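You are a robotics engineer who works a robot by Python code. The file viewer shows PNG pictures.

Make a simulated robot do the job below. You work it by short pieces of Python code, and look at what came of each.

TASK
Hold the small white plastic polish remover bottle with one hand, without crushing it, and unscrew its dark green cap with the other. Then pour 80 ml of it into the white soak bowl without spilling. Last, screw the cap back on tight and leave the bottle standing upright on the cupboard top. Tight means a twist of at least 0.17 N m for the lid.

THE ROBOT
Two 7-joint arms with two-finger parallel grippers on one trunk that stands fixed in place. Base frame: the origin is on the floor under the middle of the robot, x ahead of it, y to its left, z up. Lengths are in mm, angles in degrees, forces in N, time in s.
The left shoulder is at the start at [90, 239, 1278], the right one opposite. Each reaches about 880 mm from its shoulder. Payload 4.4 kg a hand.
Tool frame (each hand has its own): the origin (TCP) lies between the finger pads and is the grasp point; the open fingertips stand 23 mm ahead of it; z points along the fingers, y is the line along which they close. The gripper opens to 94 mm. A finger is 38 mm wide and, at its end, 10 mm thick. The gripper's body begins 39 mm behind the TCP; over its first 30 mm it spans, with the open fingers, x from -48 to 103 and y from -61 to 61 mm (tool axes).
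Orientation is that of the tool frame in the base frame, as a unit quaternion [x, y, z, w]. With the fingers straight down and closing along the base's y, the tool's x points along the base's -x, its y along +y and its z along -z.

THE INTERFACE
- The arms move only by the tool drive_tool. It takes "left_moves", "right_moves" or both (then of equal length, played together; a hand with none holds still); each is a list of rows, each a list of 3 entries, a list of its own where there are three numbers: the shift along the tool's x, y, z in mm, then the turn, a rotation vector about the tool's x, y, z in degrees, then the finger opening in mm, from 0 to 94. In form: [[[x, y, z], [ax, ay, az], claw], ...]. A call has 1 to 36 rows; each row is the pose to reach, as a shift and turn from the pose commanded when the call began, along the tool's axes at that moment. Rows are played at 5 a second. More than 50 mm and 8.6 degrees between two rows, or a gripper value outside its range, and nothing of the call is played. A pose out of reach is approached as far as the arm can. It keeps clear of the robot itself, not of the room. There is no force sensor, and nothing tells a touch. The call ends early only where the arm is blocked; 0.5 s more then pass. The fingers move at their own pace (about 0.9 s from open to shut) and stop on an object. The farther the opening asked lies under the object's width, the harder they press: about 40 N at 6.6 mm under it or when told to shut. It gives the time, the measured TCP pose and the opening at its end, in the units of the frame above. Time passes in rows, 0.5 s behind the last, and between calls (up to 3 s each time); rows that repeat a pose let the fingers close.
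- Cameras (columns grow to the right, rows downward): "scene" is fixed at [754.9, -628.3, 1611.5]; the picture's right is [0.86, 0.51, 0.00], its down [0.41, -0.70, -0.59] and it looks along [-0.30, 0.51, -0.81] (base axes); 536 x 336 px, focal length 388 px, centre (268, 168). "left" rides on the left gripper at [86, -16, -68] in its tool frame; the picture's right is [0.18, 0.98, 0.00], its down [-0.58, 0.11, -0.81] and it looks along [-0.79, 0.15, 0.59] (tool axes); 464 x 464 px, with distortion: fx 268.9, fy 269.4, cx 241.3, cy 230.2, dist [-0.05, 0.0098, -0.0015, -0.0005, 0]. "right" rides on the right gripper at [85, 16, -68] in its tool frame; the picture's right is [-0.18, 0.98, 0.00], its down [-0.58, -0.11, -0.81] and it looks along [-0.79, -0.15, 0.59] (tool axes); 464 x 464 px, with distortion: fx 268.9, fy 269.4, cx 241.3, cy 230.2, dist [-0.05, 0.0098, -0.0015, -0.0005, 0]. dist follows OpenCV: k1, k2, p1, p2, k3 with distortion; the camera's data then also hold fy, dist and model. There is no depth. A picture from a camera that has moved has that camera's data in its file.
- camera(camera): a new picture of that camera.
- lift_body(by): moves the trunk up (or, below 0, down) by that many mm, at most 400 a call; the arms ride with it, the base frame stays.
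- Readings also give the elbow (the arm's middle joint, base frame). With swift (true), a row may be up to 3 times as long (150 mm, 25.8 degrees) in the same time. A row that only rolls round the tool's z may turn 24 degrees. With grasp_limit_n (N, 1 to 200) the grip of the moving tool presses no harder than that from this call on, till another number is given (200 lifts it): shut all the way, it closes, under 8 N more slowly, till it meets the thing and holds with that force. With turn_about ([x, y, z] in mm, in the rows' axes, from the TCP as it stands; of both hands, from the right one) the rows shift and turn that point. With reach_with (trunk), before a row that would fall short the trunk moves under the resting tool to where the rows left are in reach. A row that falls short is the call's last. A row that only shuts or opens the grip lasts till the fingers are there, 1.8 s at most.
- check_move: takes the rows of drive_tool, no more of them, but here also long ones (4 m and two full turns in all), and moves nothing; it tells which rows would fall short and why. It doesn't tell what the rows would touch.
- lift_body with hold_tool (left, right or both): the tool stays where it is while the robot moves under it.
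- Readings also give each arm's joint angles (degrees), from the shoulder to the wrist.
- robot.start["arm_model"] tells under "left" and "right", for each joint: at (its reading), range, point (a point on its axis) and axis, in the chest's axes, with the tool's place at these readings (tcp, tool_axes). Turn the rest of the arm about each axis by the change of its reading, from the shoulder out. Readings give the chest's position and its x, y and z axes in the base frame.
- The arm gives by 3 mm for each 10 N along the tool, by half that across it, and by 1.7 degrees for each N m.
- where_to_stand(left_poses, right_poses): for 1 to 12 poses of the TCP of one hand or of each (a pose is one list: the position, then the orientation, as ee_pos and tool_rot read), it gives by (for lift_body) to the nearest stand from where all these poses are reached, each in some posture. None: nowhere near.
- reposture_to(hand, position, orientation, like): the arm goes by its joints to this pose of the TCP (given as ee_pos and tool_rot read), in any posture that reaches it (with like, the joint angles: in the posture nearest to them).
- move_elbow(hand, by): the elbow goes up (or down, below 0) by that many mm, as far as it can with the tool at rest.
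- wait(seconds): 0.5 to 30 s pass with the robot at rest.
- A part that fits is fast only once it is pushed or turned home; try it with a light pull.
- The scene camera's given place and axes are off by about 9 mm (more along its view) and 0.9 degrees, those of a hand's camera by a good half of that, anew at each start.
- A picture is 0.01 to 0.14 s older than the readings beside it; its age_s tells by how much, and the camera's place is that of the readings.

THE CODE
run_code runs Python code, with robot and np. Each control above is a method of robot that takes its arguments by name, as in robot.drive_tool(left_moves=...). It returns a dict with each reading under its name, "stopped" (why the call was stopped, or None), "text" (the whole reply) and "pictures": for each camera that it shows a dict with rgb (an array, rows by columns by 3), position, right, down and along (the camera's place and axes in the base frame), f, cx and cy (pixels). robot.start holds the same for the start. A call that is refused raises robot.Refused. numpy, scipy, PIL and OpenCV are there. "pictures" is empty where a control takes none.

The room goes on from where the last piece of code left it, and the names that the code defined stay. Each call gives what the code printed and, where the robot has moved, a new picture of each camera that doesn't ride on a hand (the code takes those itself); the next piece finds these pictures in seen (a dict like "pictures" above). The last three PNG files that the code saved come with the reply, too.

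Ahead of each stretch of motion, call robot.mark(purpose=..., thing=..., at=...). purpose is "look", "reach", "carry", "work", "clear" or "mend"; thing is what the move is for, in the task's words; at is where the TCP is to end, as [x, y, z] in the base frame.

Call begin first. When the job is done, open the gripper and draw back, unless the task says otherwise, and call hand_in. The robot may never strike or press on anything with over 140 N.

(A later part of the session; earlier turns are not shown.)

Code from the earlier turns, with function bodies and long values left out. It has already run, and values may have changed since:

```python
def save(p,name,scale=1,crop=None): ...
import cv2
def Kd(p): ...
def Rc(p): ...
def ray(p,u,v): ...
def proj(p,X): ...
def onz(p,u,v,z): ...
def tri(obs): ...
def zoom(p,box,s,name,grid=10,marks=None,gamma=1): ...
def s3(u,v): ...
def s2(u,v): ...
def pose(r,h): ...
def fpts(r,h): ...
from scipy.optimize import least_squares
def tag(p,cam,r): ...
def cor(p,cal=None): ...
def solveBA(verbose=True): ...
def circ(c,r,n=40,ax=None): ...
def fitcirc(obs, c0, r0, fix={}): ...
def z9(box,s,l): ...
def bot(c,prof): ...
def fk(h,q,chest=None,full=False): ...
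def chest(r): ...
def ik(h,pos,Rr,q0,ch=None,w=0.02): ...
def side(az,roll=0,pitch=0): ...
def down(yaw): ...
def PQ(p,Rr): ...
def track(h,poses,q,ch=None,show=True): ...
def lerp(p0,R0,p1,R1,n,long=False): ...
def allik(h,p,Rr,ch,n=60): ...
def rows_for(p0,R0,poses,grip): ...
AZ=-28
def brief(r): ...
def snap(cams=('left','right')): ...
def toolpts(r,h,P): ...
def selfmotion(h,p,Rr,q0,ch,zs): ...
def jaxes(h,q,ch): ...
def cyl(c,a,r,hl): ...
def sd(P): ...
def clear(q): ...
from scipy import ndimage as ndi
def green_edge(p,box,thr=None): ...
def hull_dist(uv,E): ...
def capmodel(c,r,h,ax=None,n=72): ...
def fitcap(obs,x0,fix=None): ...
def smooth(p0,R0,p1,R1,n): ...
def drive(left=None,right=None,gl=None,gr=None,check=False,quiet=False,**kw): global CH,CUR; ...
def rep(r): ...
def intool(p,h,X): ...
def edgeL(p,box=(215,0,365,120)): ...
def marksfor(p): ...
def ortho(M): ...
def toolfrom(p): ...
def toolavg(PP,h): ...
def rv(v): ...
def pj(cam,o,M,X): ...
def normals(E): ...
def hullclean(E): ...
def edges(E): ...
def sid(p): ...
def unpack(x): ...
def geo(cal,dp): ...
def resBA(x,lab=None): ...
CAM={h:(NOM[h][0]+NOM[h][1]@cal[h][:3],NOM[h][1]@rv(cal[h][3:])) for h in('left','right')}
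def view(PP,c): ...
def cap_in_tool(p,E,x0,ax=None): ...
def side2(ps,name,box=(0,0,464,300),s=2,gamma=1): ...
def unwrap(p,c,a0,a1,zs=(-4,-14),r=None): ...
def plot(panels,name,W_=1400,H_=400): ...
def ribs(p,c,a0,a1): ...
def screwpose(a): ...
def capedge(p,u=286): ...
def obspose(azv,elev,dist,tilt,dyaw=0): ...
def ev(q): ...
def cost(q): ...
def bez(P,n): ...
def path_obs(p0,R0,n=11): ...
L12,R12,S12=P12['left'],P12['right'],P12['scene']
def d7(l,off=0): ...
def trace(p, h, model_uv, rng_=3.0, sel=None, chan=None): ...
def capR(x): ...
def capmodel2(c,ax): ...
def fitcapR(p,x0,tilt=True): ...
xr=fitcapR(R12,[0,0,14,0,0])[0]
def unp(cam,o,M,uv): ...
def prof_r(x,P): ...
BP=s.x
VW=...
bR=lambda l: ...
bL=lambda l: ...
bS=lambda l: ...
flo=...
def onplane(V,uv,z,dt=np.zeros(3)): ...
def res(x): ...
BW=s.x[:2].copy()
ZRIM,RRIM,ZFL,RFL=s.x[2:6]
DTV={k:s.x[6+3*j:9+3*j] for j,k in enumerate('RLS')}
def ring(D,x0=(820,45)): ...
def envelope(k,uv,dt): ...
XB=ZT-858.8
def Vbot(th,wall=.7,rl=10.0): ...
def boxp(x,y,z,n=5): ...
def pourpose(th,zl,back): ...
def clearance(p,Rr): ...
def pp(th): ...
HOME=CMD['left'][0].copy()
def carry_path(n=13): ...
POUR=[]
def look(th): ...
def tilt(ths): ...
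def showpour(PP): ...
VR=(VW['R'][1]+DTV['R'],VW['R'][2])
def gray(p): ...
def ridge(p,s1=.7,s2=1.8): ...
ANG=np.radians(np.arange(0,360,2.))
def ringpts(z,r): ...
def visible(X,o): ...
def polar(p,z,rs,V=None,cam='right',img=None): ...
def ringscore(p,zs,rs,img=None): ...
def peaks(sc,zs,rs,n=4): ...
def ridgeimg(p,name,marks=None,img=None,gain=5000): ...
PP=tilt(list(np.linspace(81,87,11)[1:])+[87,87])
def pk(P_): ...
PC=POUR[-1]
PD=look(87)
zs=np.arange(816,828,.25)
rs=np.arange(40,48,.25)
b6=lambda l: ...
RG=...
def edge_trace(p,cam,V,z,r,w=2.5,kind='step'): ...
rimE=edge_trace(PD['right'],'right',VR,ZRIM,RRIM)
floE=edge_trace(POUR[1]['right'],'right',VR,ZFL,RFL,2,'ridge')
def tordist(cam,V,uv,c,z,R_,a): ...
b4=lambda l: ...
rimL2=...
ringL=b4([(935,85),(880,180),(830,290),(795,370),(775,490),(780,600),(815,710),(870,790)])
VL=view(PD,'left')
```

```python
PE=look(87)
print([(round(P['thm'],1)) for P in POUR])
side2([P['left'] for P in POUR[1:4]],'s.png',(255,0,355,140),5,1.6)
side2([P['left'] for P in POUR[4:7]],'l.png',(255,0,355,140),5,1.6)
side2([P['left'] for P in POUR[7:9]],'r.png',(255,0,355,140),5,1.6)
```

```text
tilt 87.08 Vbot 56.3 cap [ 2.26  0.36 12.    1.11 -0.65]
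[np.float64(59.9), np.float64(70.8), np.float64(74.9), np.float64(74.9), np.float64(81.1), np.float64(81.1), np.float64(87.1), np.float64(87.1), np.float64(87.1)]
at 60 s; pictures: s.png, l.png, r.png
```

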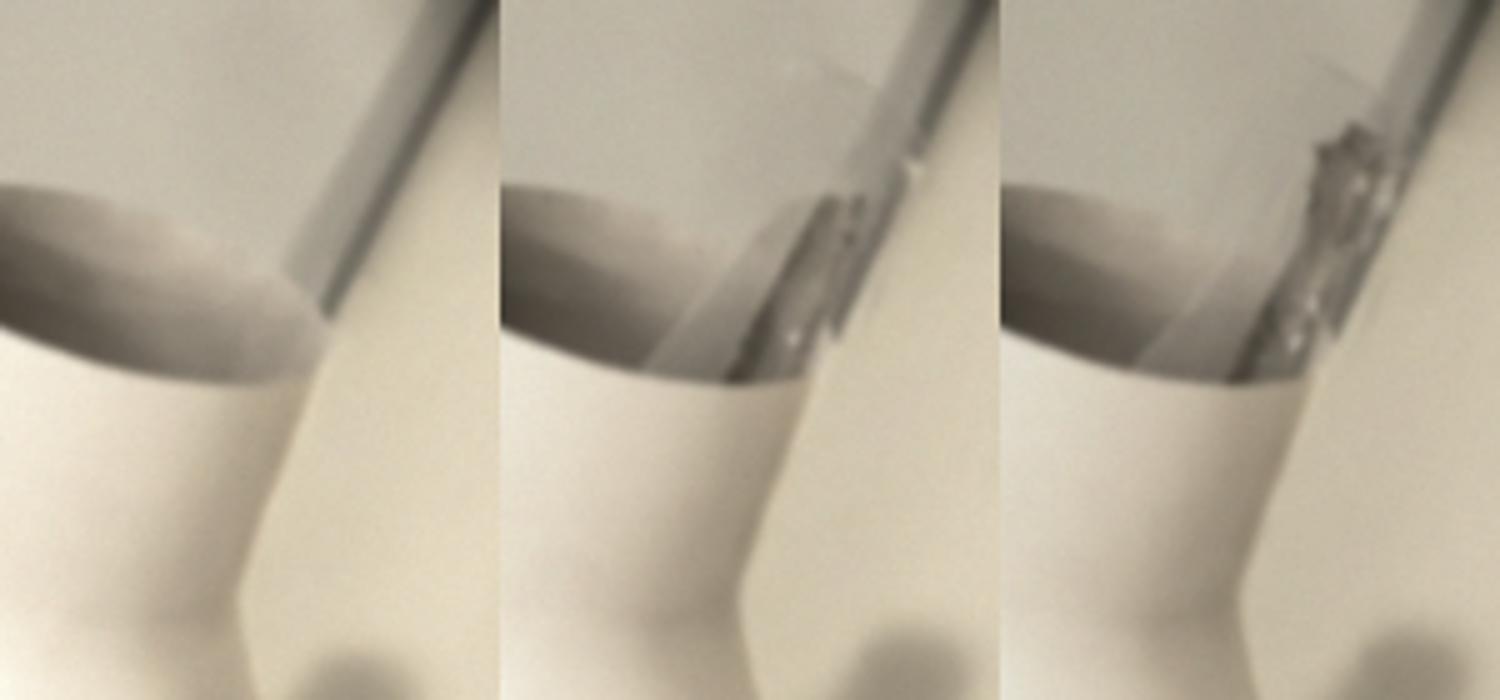

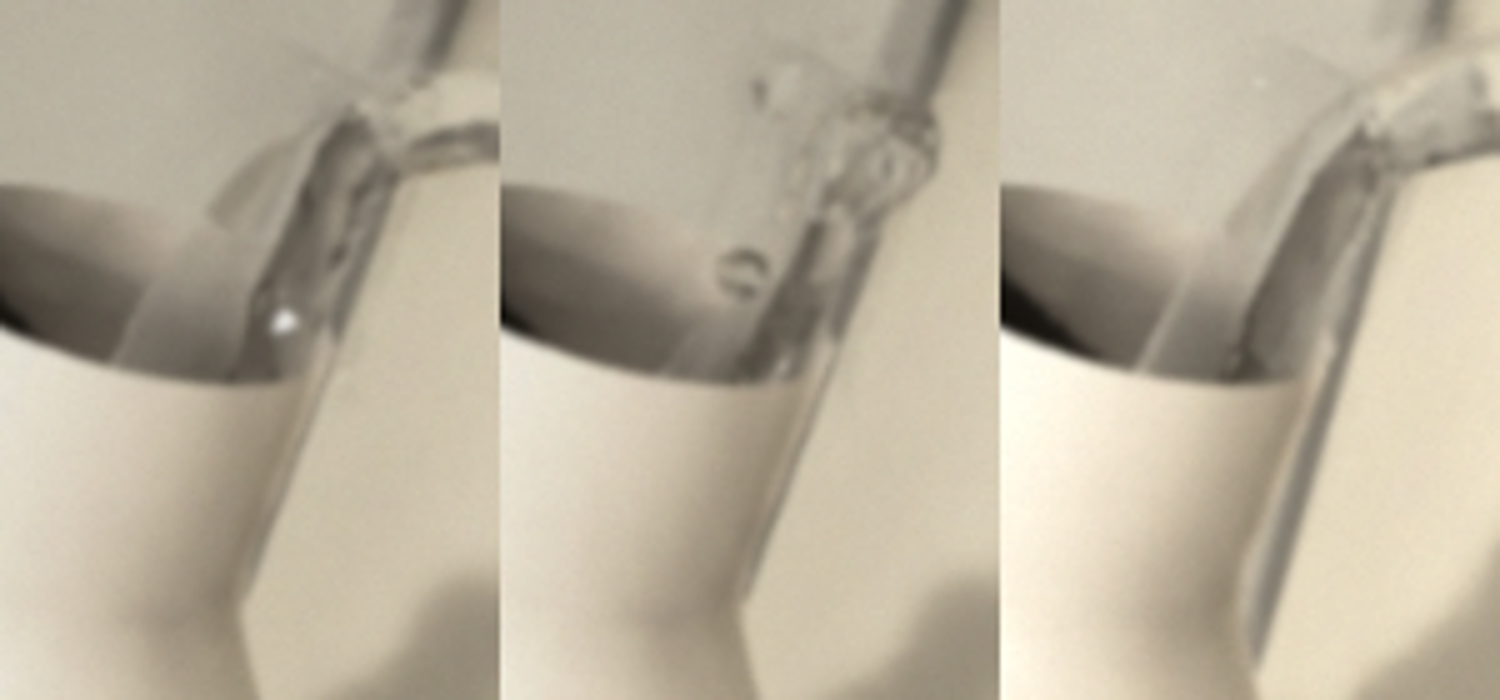

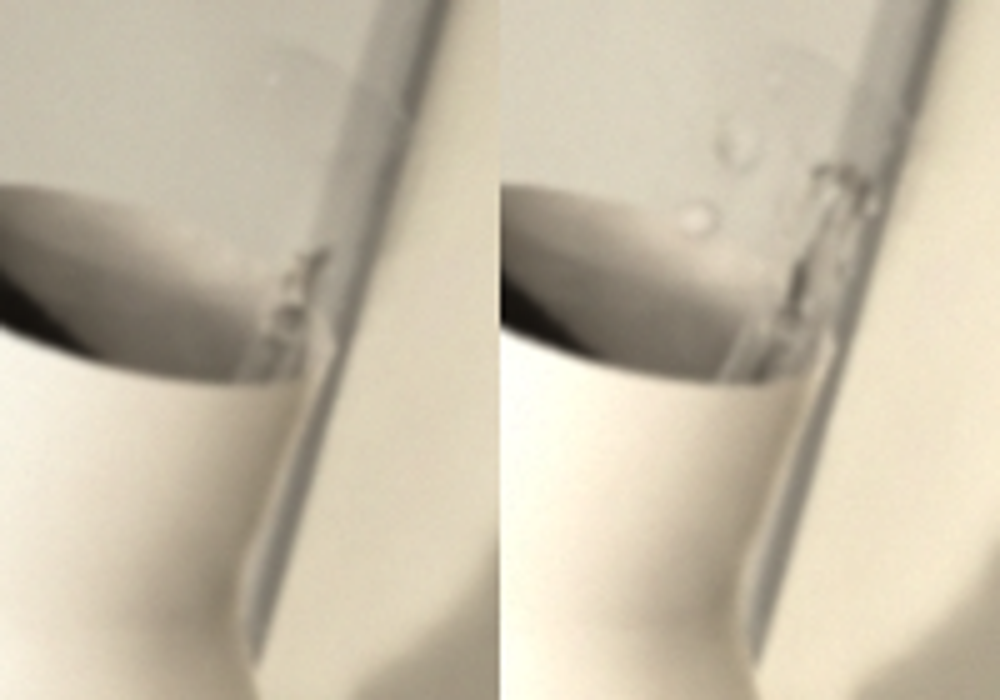

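```python
def Vplane(th,X,wall=.5):
    xs=np.arange(XB+1.0,76,.25)+.125; r=np.interp(xs,[-60,BP[0],BP[1],BP[2],BP[3],80],[BP[4],BP[4],BP[5],BP[6],BP[7],BP[7]])-wall
    r=np.minimum(r,BP[4]-wall-3+(xs-XB)); t=np.radians(th)
    y0=X[1]-(X[0]-xs)*np.cos(t)/np.sin(t); u=np.clip(y0/r,-1,1)
    return float(np.sum(r*r*(np.arccos(u)-u*np.sqrt(1-u*u)))*.25/1000)
def farwall(uv,r=10.4):
    o,M=CAM['left']; w=unp('left',o,M,[uv])[0]; a=w[1]**2+w[2]**2; b=o[1]*w[1]+(o[2]+.2)*w[2]; c=o[1]**2+(o[2]+.2)**2-r*r
    D=b*b-a*c
    return o+w*(-b+np.sqrt(max(D,0)))/a
for i,(x,y) in zip(range(2,9),[(145,368),(135,368),(112,360),(160,374),(138,370),(237,380),(218,380)]):
    X=farwall((255+x/5-.5,y/5-.5)); th=POUR[i]['thm']; t=np.radians(th)
    head=(X[0]-76.5)*np.cos(t)-(X[1]-11)*np.sin(t)
    print(i,round(th,1),X,'head',round(head,1),'V',round(Vplane(th,X),1),'V at lip',round(Vplane(th,[76.5,11]),1))
print(pk(PE)); ridgeimg(PE['right'],'s.png'); zoom(POUR[3]['right'],(60,45,140,135),11,'r.png',gamma=2)
```

```text
2 74.9 [58.7   4.56  9.15] head 1.6 V 144.1 V at lip 137.7
3 74.9 [58.5   4.05  9.38] head 2.0 V 145.9 V at lip 137.8
4 81.1 [58.49  2.74  9.83] head 5.4 V 125.2 V at lip 97.6
5 81.1 [58.73  5.39  8.69] head 2.8 V 112.0 V at lip 97.7
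6 87.1 [58.46  4.24  9.3 ] head 5.8 V 85.3 V at lip 55.4
7 87.1 [60.57  8.81  5.32] head 1.4 V 62.1 V at lip 55.4
8 87.1 [59.97  8.08  6.35] head 2.1 V 65.6 V at lip 55.4
[(821.5, 46.5, 6.75), (823.5, 44.25, 6.67), (827.5, 41.0, 5.55), (825.5, 40.75, 4.72)]
at 60 s; pictures: s.png, r.png
```

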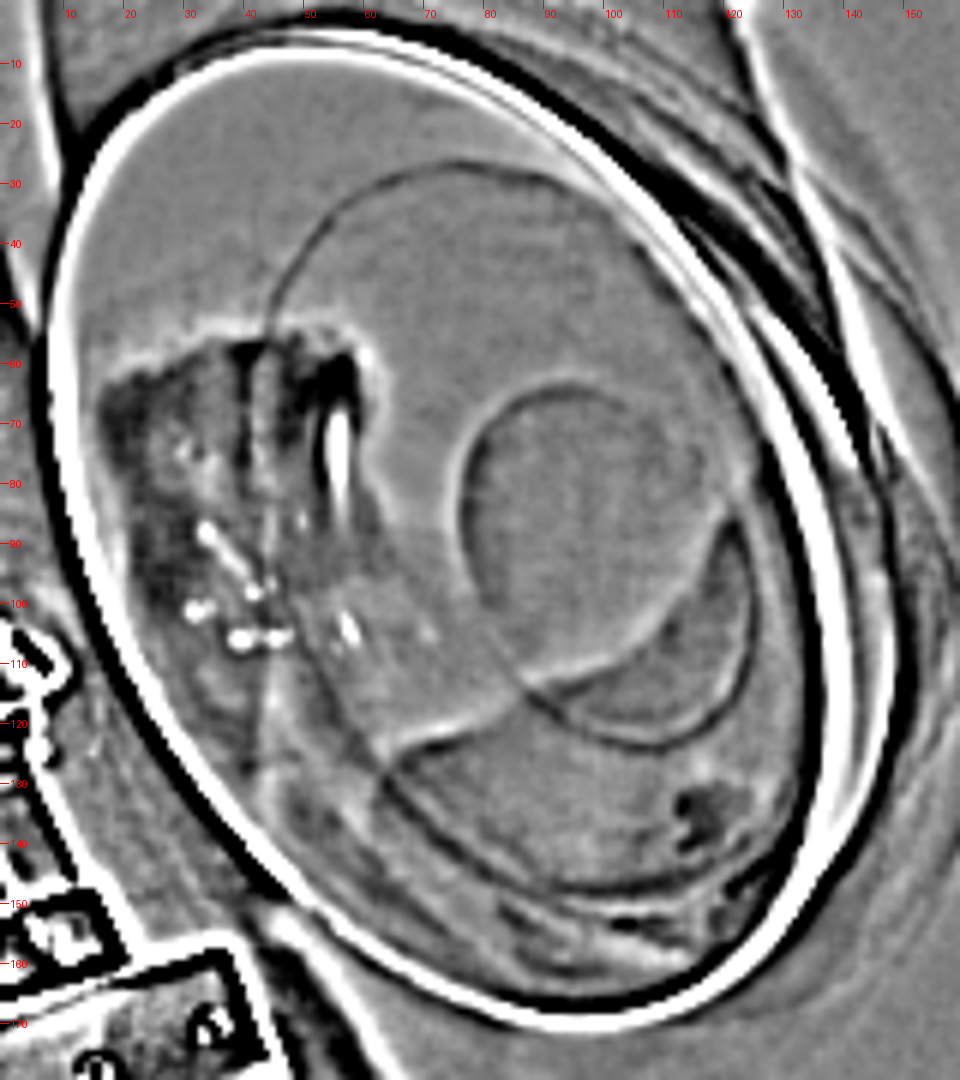

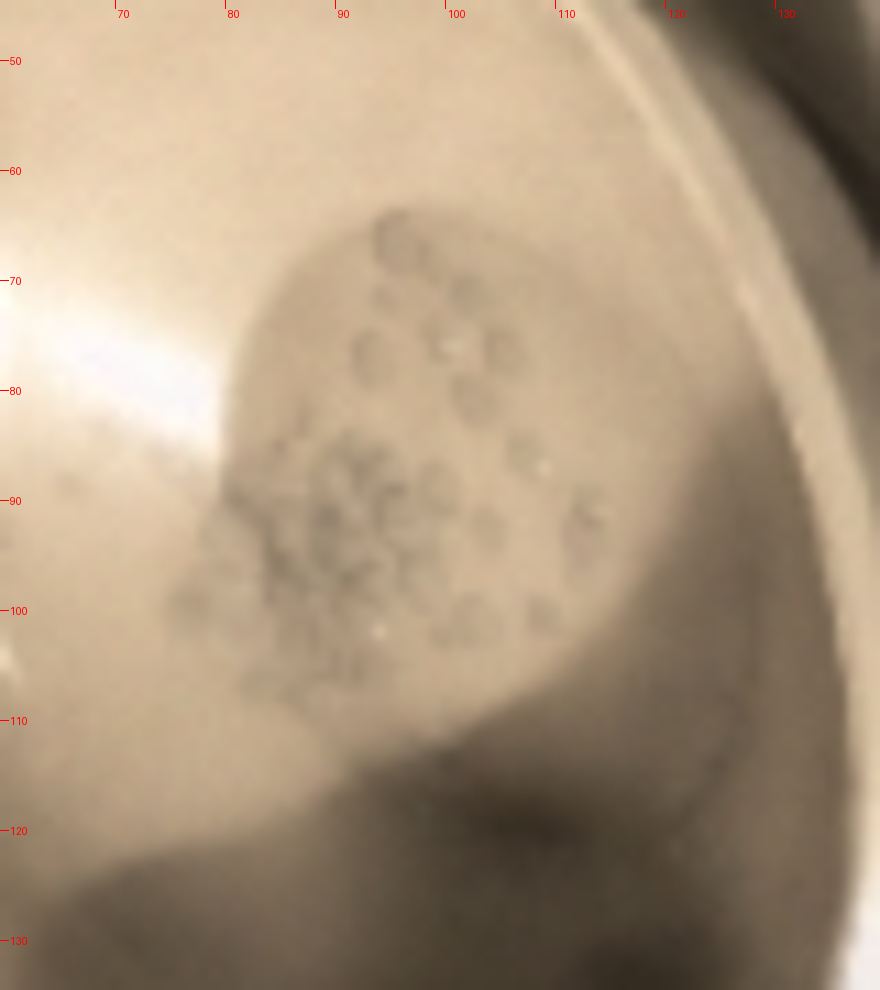

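```python
o,M=CAM['left']
for x,y in[(258,660),(295,500),(335,360),(372,240),(408,118),(280,48),(350,75)]:
    w=unp('left',o,M,[(255+x/5-.5,y/5-.5)])[0]; t=np.linspace(30,130,2001); X=o+w*t[:,None]; dd=np.hypot(X[:,1]-.1,X[:,2]+.2); i=dd.argmin(); print((x,y),'tangent at',X[i],dd[i].round(2), 'far',farwall((255+x/5-.5,y/5-.5),11.6))
def Vp2(th,X,wall,fl=2):
    xs=np.arange(XB+fl,76,.25)+.125; r=np.maximum(np.interp(xs,[-60,BP[0],BP[1],BP[2],BP[3],80],[BP[4],BP[4],BP[5],BP[6],BP[7],BP[7]])-wall,11.5)
    r=np.minimum(r,BP[4]-wall-4+(xs-XB)); t=np.radians(th)
    y0=X[1]-(X[0]-xs)*np.cos(t)/np.sin(t); u=np.clip(y0/r,-1,1)
    return float(np.sum(r*r*(np.arccos(u)-u*np.sqrt(1-u*u)))*.25/1000)
XS=[farwall((255+x/5-.5,y/5-.5)) for x,y in[(145,368),(135,368),(112,360),(160,374),(138,370),(237,380),(218,380)]]
for wall in(.5,1.2,1.7,2.5,3):
    V=np.array([Vp2(POUR[i+2]['thm'],X,wall) for i,X in enumerate(XS)]); print(wall,'cap',round(Vp2(1,[76,0],wall)),'V0',V[:2].mean().round(),'poured',V[:2].mean()+1-V[2:])
RG['E']=b6([(460,165),(400,178),(345,203),(305,255),(272,312),(264,400),(270,500),(520,174),(575,188),(600,905),(660,909),(700,905)])
CB=np.array([769.5,-268.43])
def rf(uv,c=CB):
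    s=least_squares(lambda x:np.hypot(*(onplane(('right',)+VR,uv,x[0])[:,:2]-c).T)-x[1],[815,35],loss='soft_l1',f_scale=.3); return np.r_[s.x,np.std(s.fun)]
print('floor',rf(flo['R']),'E',rf(RG['E']))
from scipy.interpolate import PchipInterpolator
PROF=PchipInterpolator([805.9,810.4,813.1,819.5,821.4,825,841],[22.8,32.2,37.1,43.7,44.9,46.5,52])
def Vbowl(z): zz=np.linspace(805.9,z,300); return float(np.trapezoid(np.pi*PROF(zz)**2,zz)/1000)
print({z:round(Vbowl(z),1) for z in(810.4,813.1,819.5,821.4,822,823,823.5,824,825)})
```

```text
(258, 660) tangent at [50.54 12.37 -4.88] 13.13 far [50.56 12.36 -4.91]
(295, 500) tangent at [59.21 11.1  -4.14] 11.69 far [59.22 11.09 -4.17]
(335, 360) tangent at [65.85 10.46 -3.77] 10.96 far [64.67 11.6  -0.48]
(372, 240) tangent at [70.9  10.06 -3.58] 10.52 far [69.67 11.56  0.81]
(408, 118) tangent at [75.46  9.66 -3.36] 10.07 far [74.34 11.41  1.9 ]
(280, 48) tangent at [76.22  4.   -1.16] 4.02 far [74.18  6.54  9.38]
(350, 75) tangent at [76.13  6.99 -2.17] 7.16 far [74.42  9.48  6.49]
0.5 cap 184 V0 144.0 poured [20.48 33.74 59.84 83.22 79.65]
1.2 cap 174 V0 136.0 poured [19.27 32.13 57.38 80.08 76.62]
1.7 cap 167 V0 131.0 poured [18.41 30.97 55.62 77.83 74.45]
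2.5 cap 156 V0 123.0 poured [17.02 29.11 52.8  74.24 70.99]
3 cap 149 V0 118.0 poured [16.15 27.95 51.03 72.01 68.82]
floor [806.33  22.78   0.5 ] E [820.82  45.01   0.55]
{810.4: 10.9, 813.1: 21.2, 819.5: 54.6, 821.4: 66.3, 822: 70.2, 823: 76.6, 823.5: 79.9, 824: 83.3, 825: 90.0}
at 60 s; pictures: none, as the robot has not moved
```

```python
PP=tilt([87.5,88,88.5,88.9,89.1,89.1,89.1,89.1]); PF=PP
zs=np.arange(820,828,.25); rs=np.arange(43,48,.25)
print(pk(PP)); ridgeimg(PP['right'],'s.png'); zoom(PP['left'],(230,0,464,280),4,'l.png',gamma=1.5)
```

```text
t 62.0 stopped None []
  left [ 809.  -195.6  889.4] err [ 0.55 -0.25 -0.32] rot err(base) [0.06 0.17 0.05] gap 45.7 q [134.5, 15.7, -124.2, 78.2, -5.8, -62.2, -127.3] elbow [583.7, 124.8, 1121.4]
  right [ 662.4 -377.2  936.7] err [ 1.47  2.94 -1.92] rot err(base) [-0.15 -0.49  0.37] gap 26.5 q [88.8, 103.8, -58.9, 124.1, 74.9, -63.6, -101.7] elbow [334.2, -590.9, 1148.9]
tilt 89.11 Vbot 44.4 cap [ 2.29  0.38 12.    1.18 -0.81]
[(823.75, 44.5, 7.41), (821.75, 46.5, 7.25), (820.25, 45.25, 5.76), (820.0, 43.0, 4.42)]
at 62 s; pictures: scene, s.png, l.png
```

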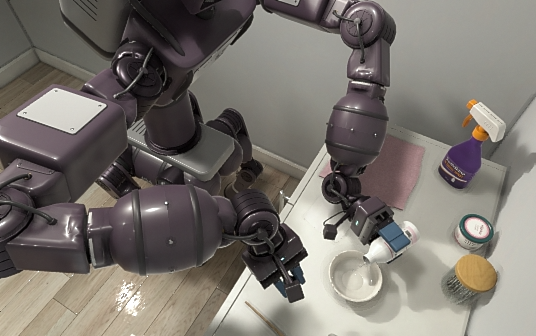

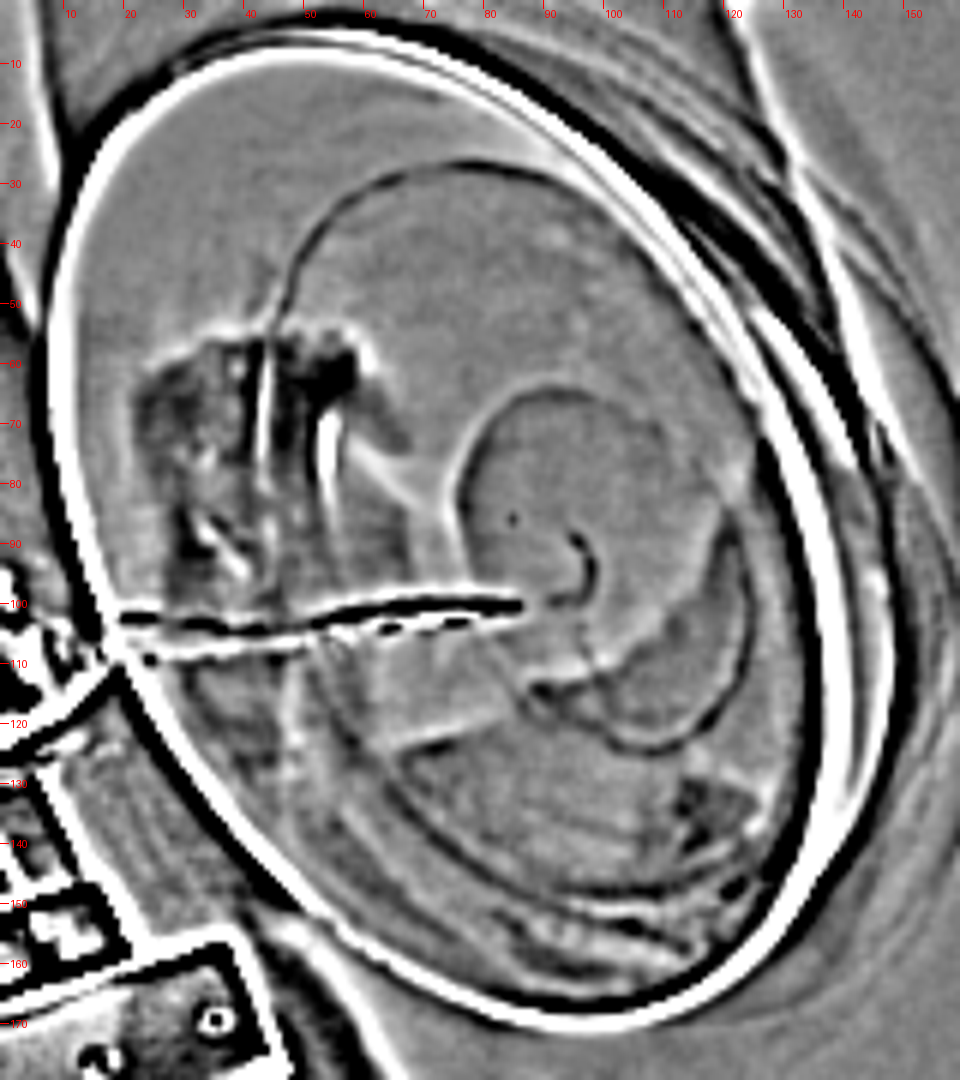

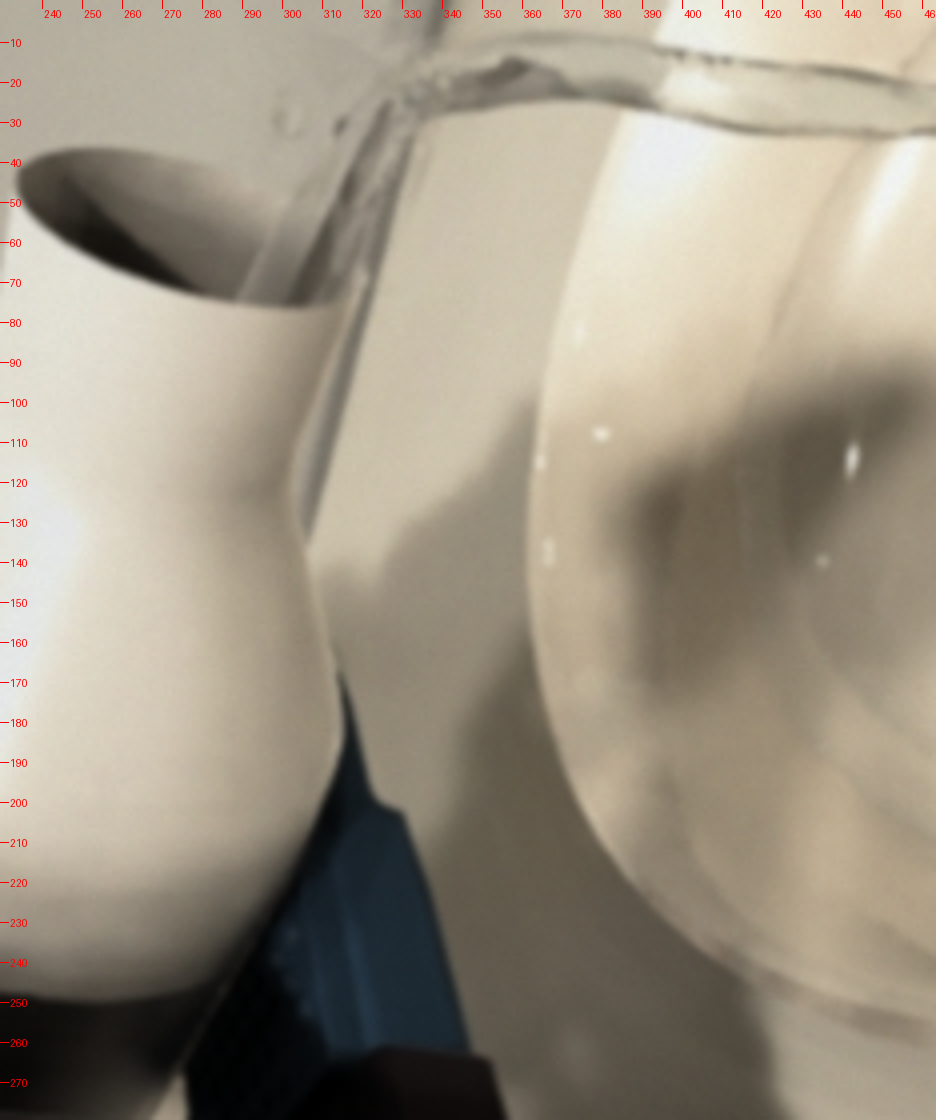

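```python
REF=PD['right']
def shift_of(p):
    # sub-pixel image shift from the stick and the tissue, which nothing shades
    a=np.log(gray(REF)+5); b=np.log(gray(p)+5); a=ndi.gaussian_filter(a,1)-ndi.gaussian_filter(a,3); b=ndi.gaussian_filter(b,1)-ndi.gaussian_filter(b,3)
    m=np.zeros_like(a,bool); cv2.polylines(m.view(np.uint8),[np.round(pj('right',*VR,ringpts(ZRIM,RRIM))).astype(np.int32)],True,1,7); m[60:,:100]=False; m[:3]=False
    yy,xx=np.nonzero(m); s=least_squares(lambda x:x[2]*ndi.map_coordinates(b,[yy+x[1],xx+x[0]],order=3)-a[yy,xx],[0.01,0.01,1],loss='soft_l1',f_scale=.02); return s.x[:2]
ANG0=ANG.copy()
def level(p,show=False):
    sh=shift_of(p); img=ndi.spline_filter(ridge(p)); zz=np.arange(817,828,.1); A=np.radians(np.arange(0,360,3.))
    X=np.stack([CB[0]+PROF(zz)[:,None]*np.cos(A),CB[1]+PROF(zz)[:,None]*np.sin(A),zz[:,None]+0*A],-1)
    uv=pj('right',*VR,X.reshape(-1,3)).reshape(len(zz),len(A),2)+sh
    V=ndi.map_coordinates(img,[uv[...,1],uv[...,0]],order=3,prefilter=False); mid=uv[45]
    dk=(mid[:,1]<50)&(mid[:,0]<78); br=(mid[:,1]>60)&(mid[:,1]<82)&(mid[:,0]<60)
    zd=zz[V[:,dk].argmin(0)]; zb=zz[V[:,br].argmax(0)]
    return round(float(np.median(zd)),2),round(float(np.mean(zd)),2),round(float(np.median(zb)),2),np.round(sh,2)
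for nm,P_ in(('C',PC),('D',PD),('E',PE),('F',PF)): l=level(P_['right']); print(nm,l,round(Vbowl(l[1]),1))
PG=look(89.1)
for i in range(3):
    p=PG['right'] if i==0 else snap(('right',))['right']; l=level(p); print(l,round(Vbowl(l[1]),1))
ridgeimg(p,'s.png'); zoom(PG['left'],(230,0,464,280),4,'l.png',gamma=1.5)
```

```text
C (819.5, 819.48, 819.7, array([0.01, 0.03])) 54.5
D (821.7, 821.78, 821.0, array([0., 0.])) 68.7
E (821.7, 821.71, 821.5, array([-0.04, -0.02])) 68.3
F (821.75, 821.65, 821.0, array([-0.17,  0.09])) 67.9
tilt 89.11 Vbot 44.4 cap [ 2.28  0.34 11.95  0.91 -0.53]
(823.4, 823.33, 823.5, array([-0.11,  0.03])) 78.8
(823.45, 823.39, 823.3, array([-0.12,  0.01])) 79.2
(823.5, 823.61, 823.3, array([-0.07,  0.05])) 80.7
at 66 s; pictures: s.png, l.png
```

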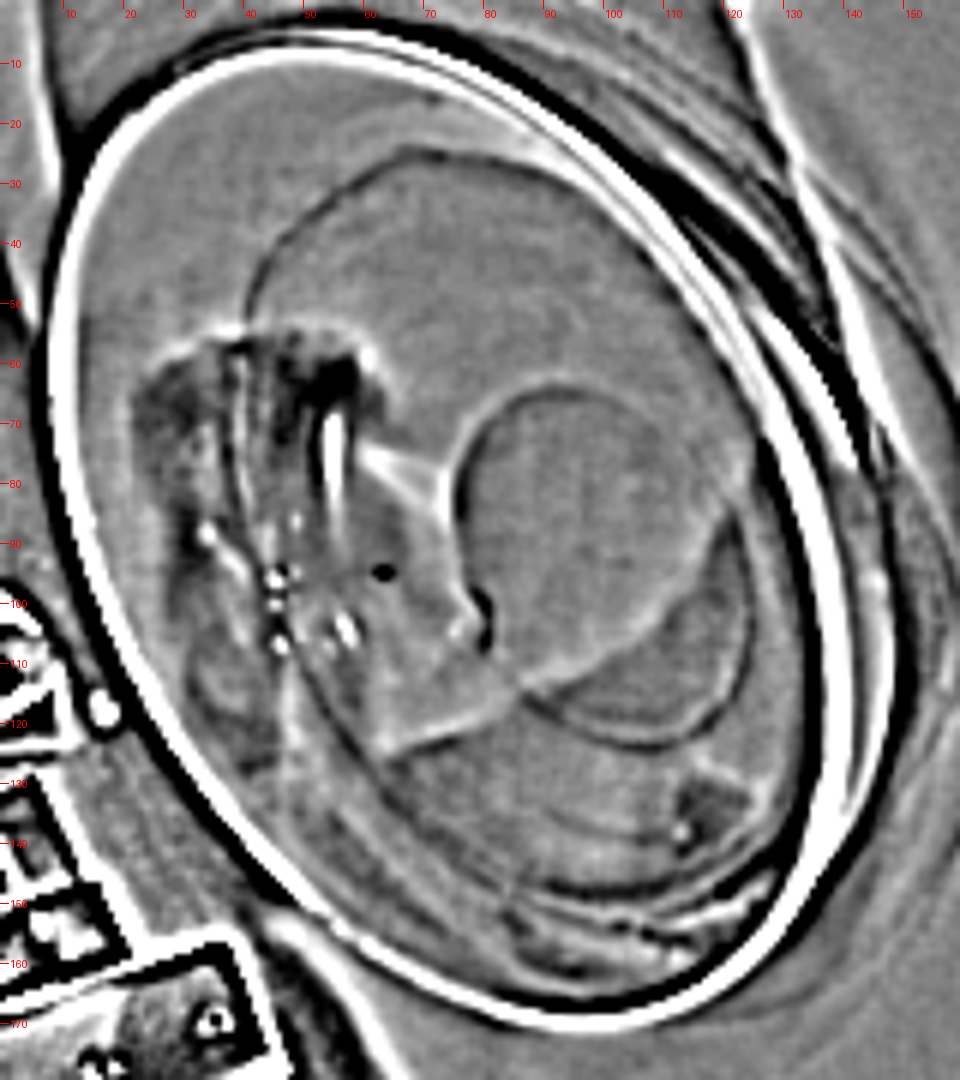

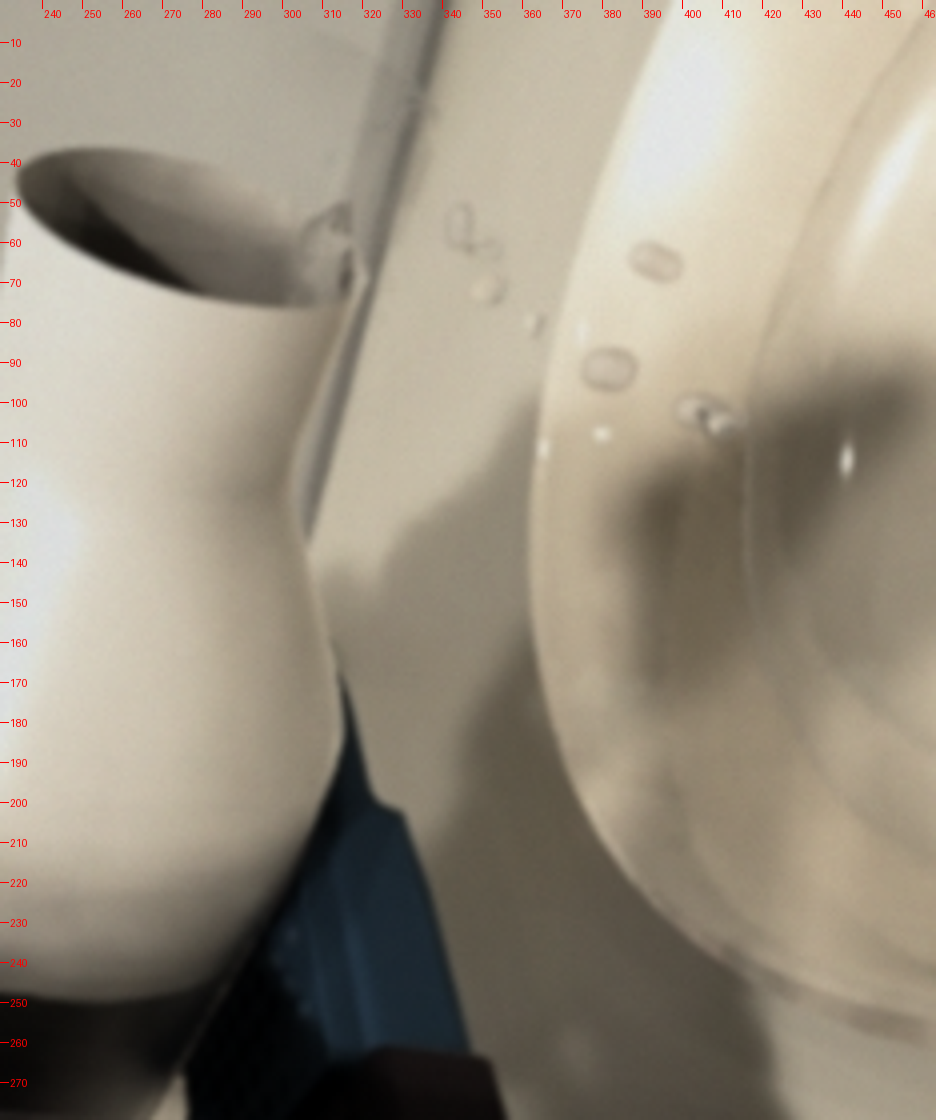

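```python
back=[pp(t) for t in(87,83,77,70,63,56,49)]+carry_path()[::-1]+[(HOME+[0,0,2],side(AZ)),(HOME,side(AZ))]
robot.mark(purpose='carry',thing='polish remover bottle',at=[float(v) for v in HOME])
r=drive(back)
P13=snap(('left','right','scene')); l=level(P13['right']); print(l,Vbowl(l[1]),'cap',fitcapR(P13['right'],xr)[0])
save(P13['left'],'l.png',2); save(P13['right'],'r.png',2); ridgeimg(P13['right'],'s.png')
```

```text
t 70.9 stopped None []
  left [ 622.3 -272.9  858.1] err [ 0.25 -0.99 -0.9 ] rot err(base) [ 0.12 -0.2  -0.15] gap 45.7 q [110.2, 9.7, -95.1, 91.4, -19.9, -82.6, -73.4] elbow [566.1, 125.4, 968.9]
  right [ 662.3 -377.3  936.8] err [ 1.37  2.84 -1.82] rot err(base) [-0.23 -0.46  0.24] gap 26.5 q [88.8, 103.7, -58.9, 124.1, 74.9, -63.6, -101.7] elbow [334.2, -590.9, 1148.9]
(823.3, 823.21, 825.6, array([-0.32, -0.12])) 78.01890477567821 cap [ 2.19  0.25 11.89  0.45  0.13]
at 71 s; pictures: scene, l.png, r.png, s.png
```

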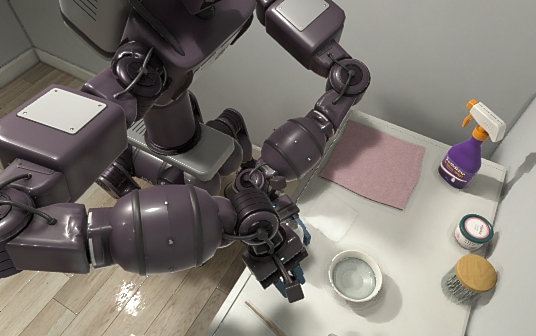

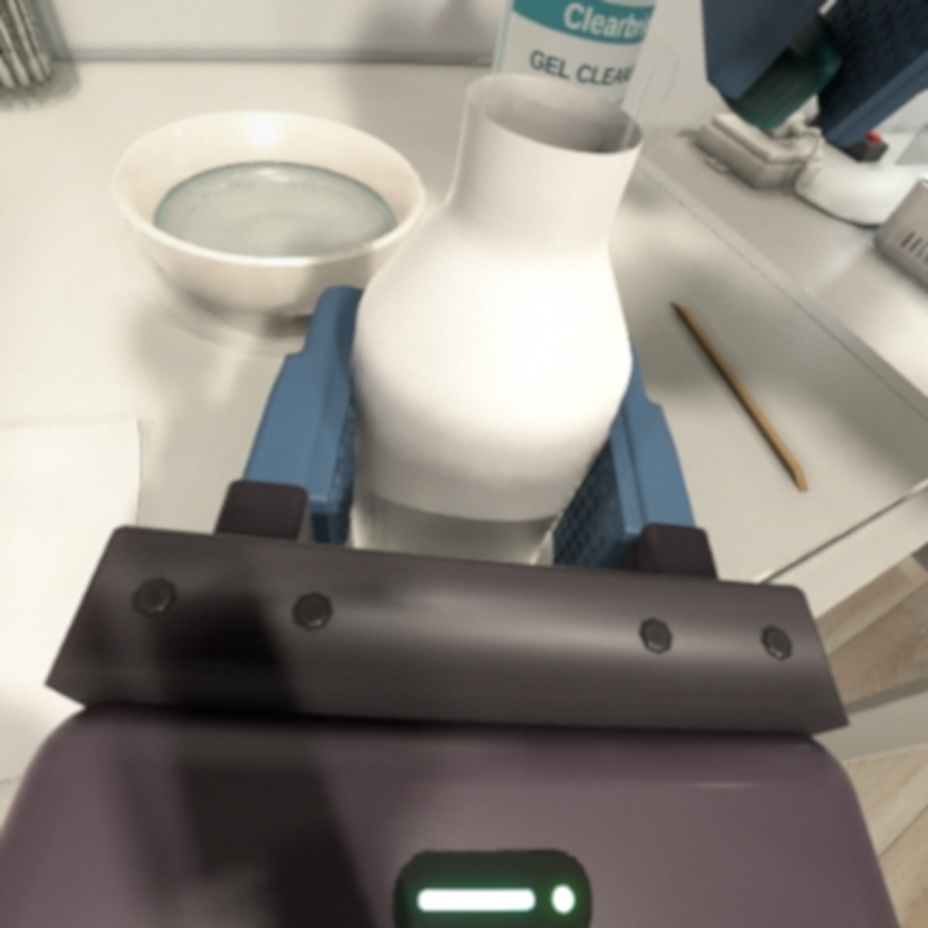

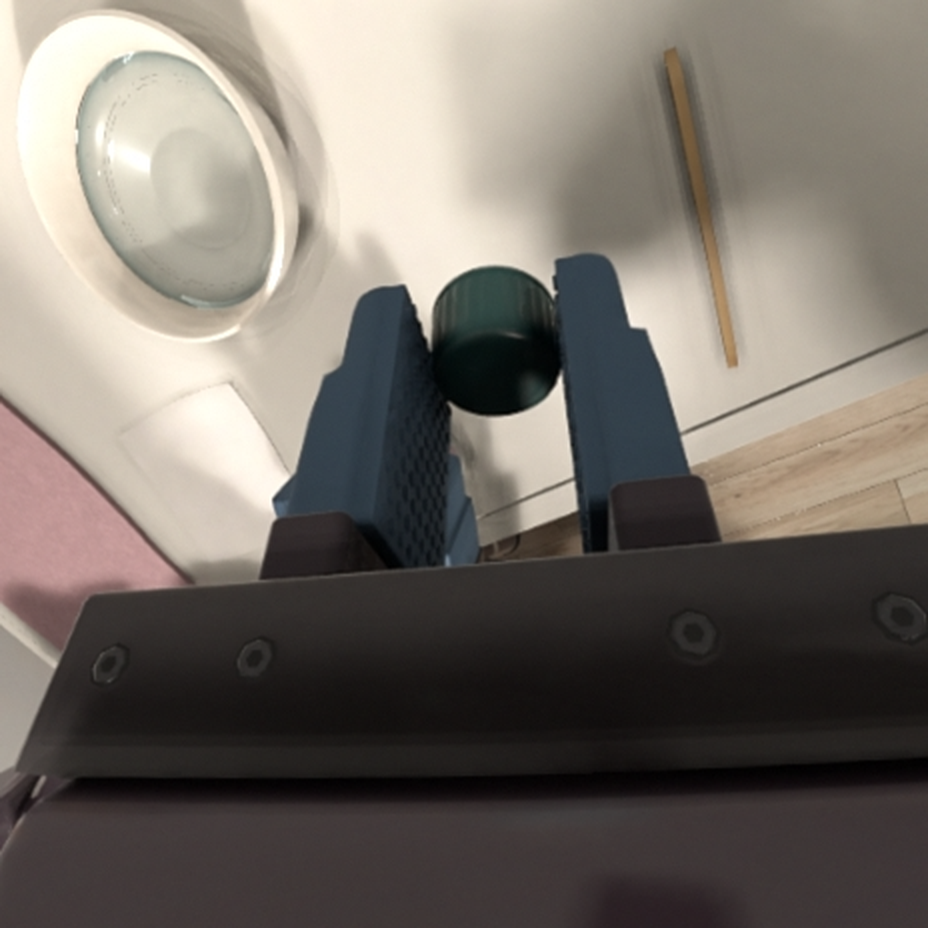

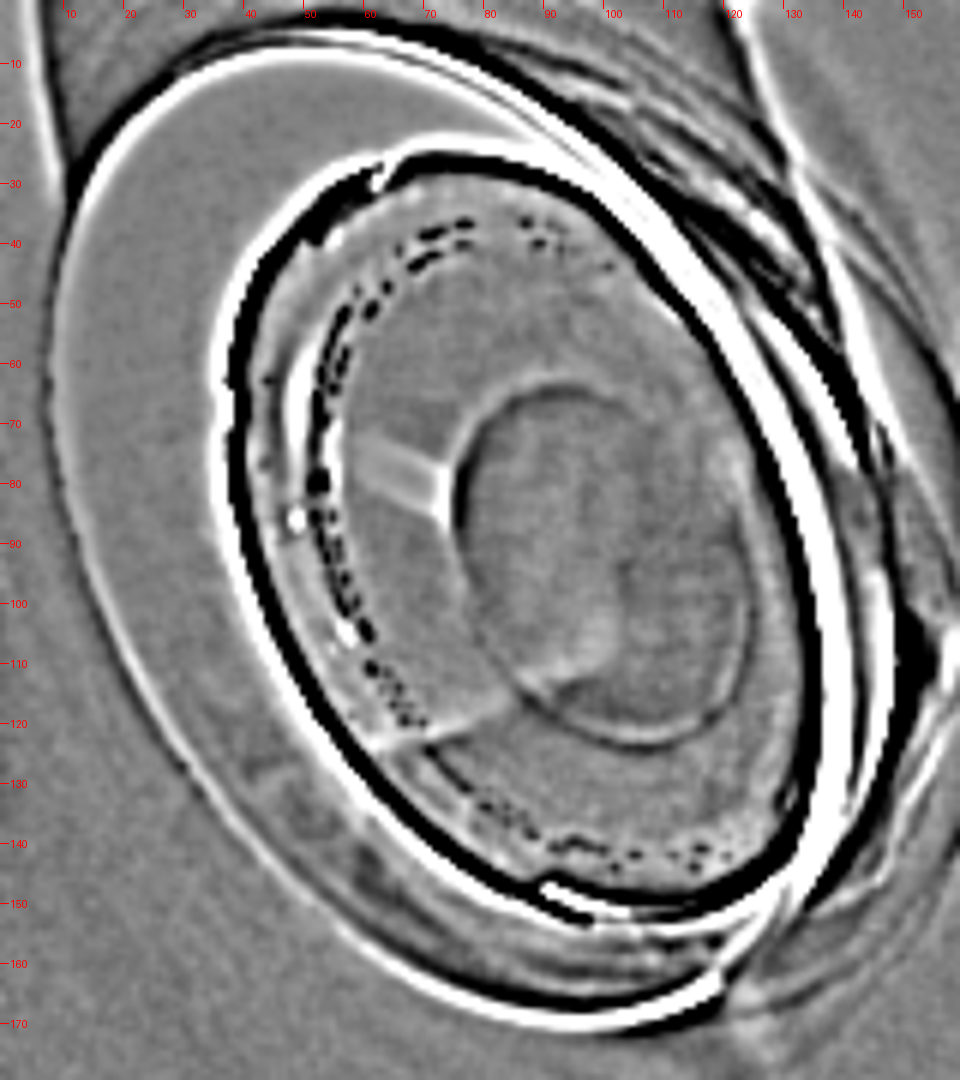

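```python
P14=snap(('left','right','scene'))
def tint(p): a=p['rgb'].astype(float); return a[...,0]/(a[...,1]+a[...,2]+1)*2
def trace_liq(p,cam,V,z,r,c,w=5):
    A=np.radians(np.arange(0,360,4.)); X=np.stack([c[0]+r*np.cos(A),c[1]+r*np.sin(A),z+0*A],1); X2=np.stack([c[0]+(r+1)*np.cos(A),c[1]+(r+1)*np.sin(A),z+0*A],1)
    t_=(ZRIM-z)/(V[0][2]-z); Y=X+(V[0]-X)*t_; vis=np.hypot(*(Y[:,:2]-c).T)<49
    uv=pj(cam,*V,X); n=pj(cam,*V,X2)-uv; n/=np.linalg.norm(n,axis=1)[:,None]; g=p['rgb'][...,0].astype(float); t=np.arange(-w,w,.1); out=[]
    for e,nn in zip(uv[vis],n[vis]):
        v=ndi.map_coordinates(g,[e[1]+t*nn[1],e[0]+t*nn[0]],order=3); out.append(e+t[np.argmax(np.gradient(v))]*nn)
    return np.array(out)
ER_=trace_liq(P14['right'],'right',VR,823.5,46,CB,3.5); sh=shift_of(P14['right']); x=rf(ER_-sh); print('right',x,sh,Vbowl(x[0]))
print('on profile',least_squares(lambda z:np.hypot(*(onplane(('right',)+VR,ER_-sh,z[0])[:,:2]-CB).T)-PROF(z[0]),[823.]).x)
VL=(VW['L'][1]+DTV['L'],VW['L'][2]); EL_=trace_liq(P14['left'],'left',VL,823.5,46,BW,5)
s=least_squares(lambda x:np.hypot(*(onplane(('left',)+VL,EL_,x[0])[:,:2]-BW).T)-x[1],[823,46],loss='soft_l1'); print('left',s.x,np.std(s.fun))
side2([L12,P13['left'],P14['left']],'l.png',(225,0,365,130),3.8,1.6)
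zoom(P14['right'],(0,0,175,185),6,'r.png',marks=ER_); zoom(P14['scene'],(270,190,440,336),7,'s.png',gamma=1.3)
```

```text
right [825.58  45.73   0.7 ] [-0.34 -0.14] 93.91772524274354
on profile [824.6]
left [824.73  45.32] 0.21052415611099948
at 71 s; pictures: l.png, r.png, s.png
```

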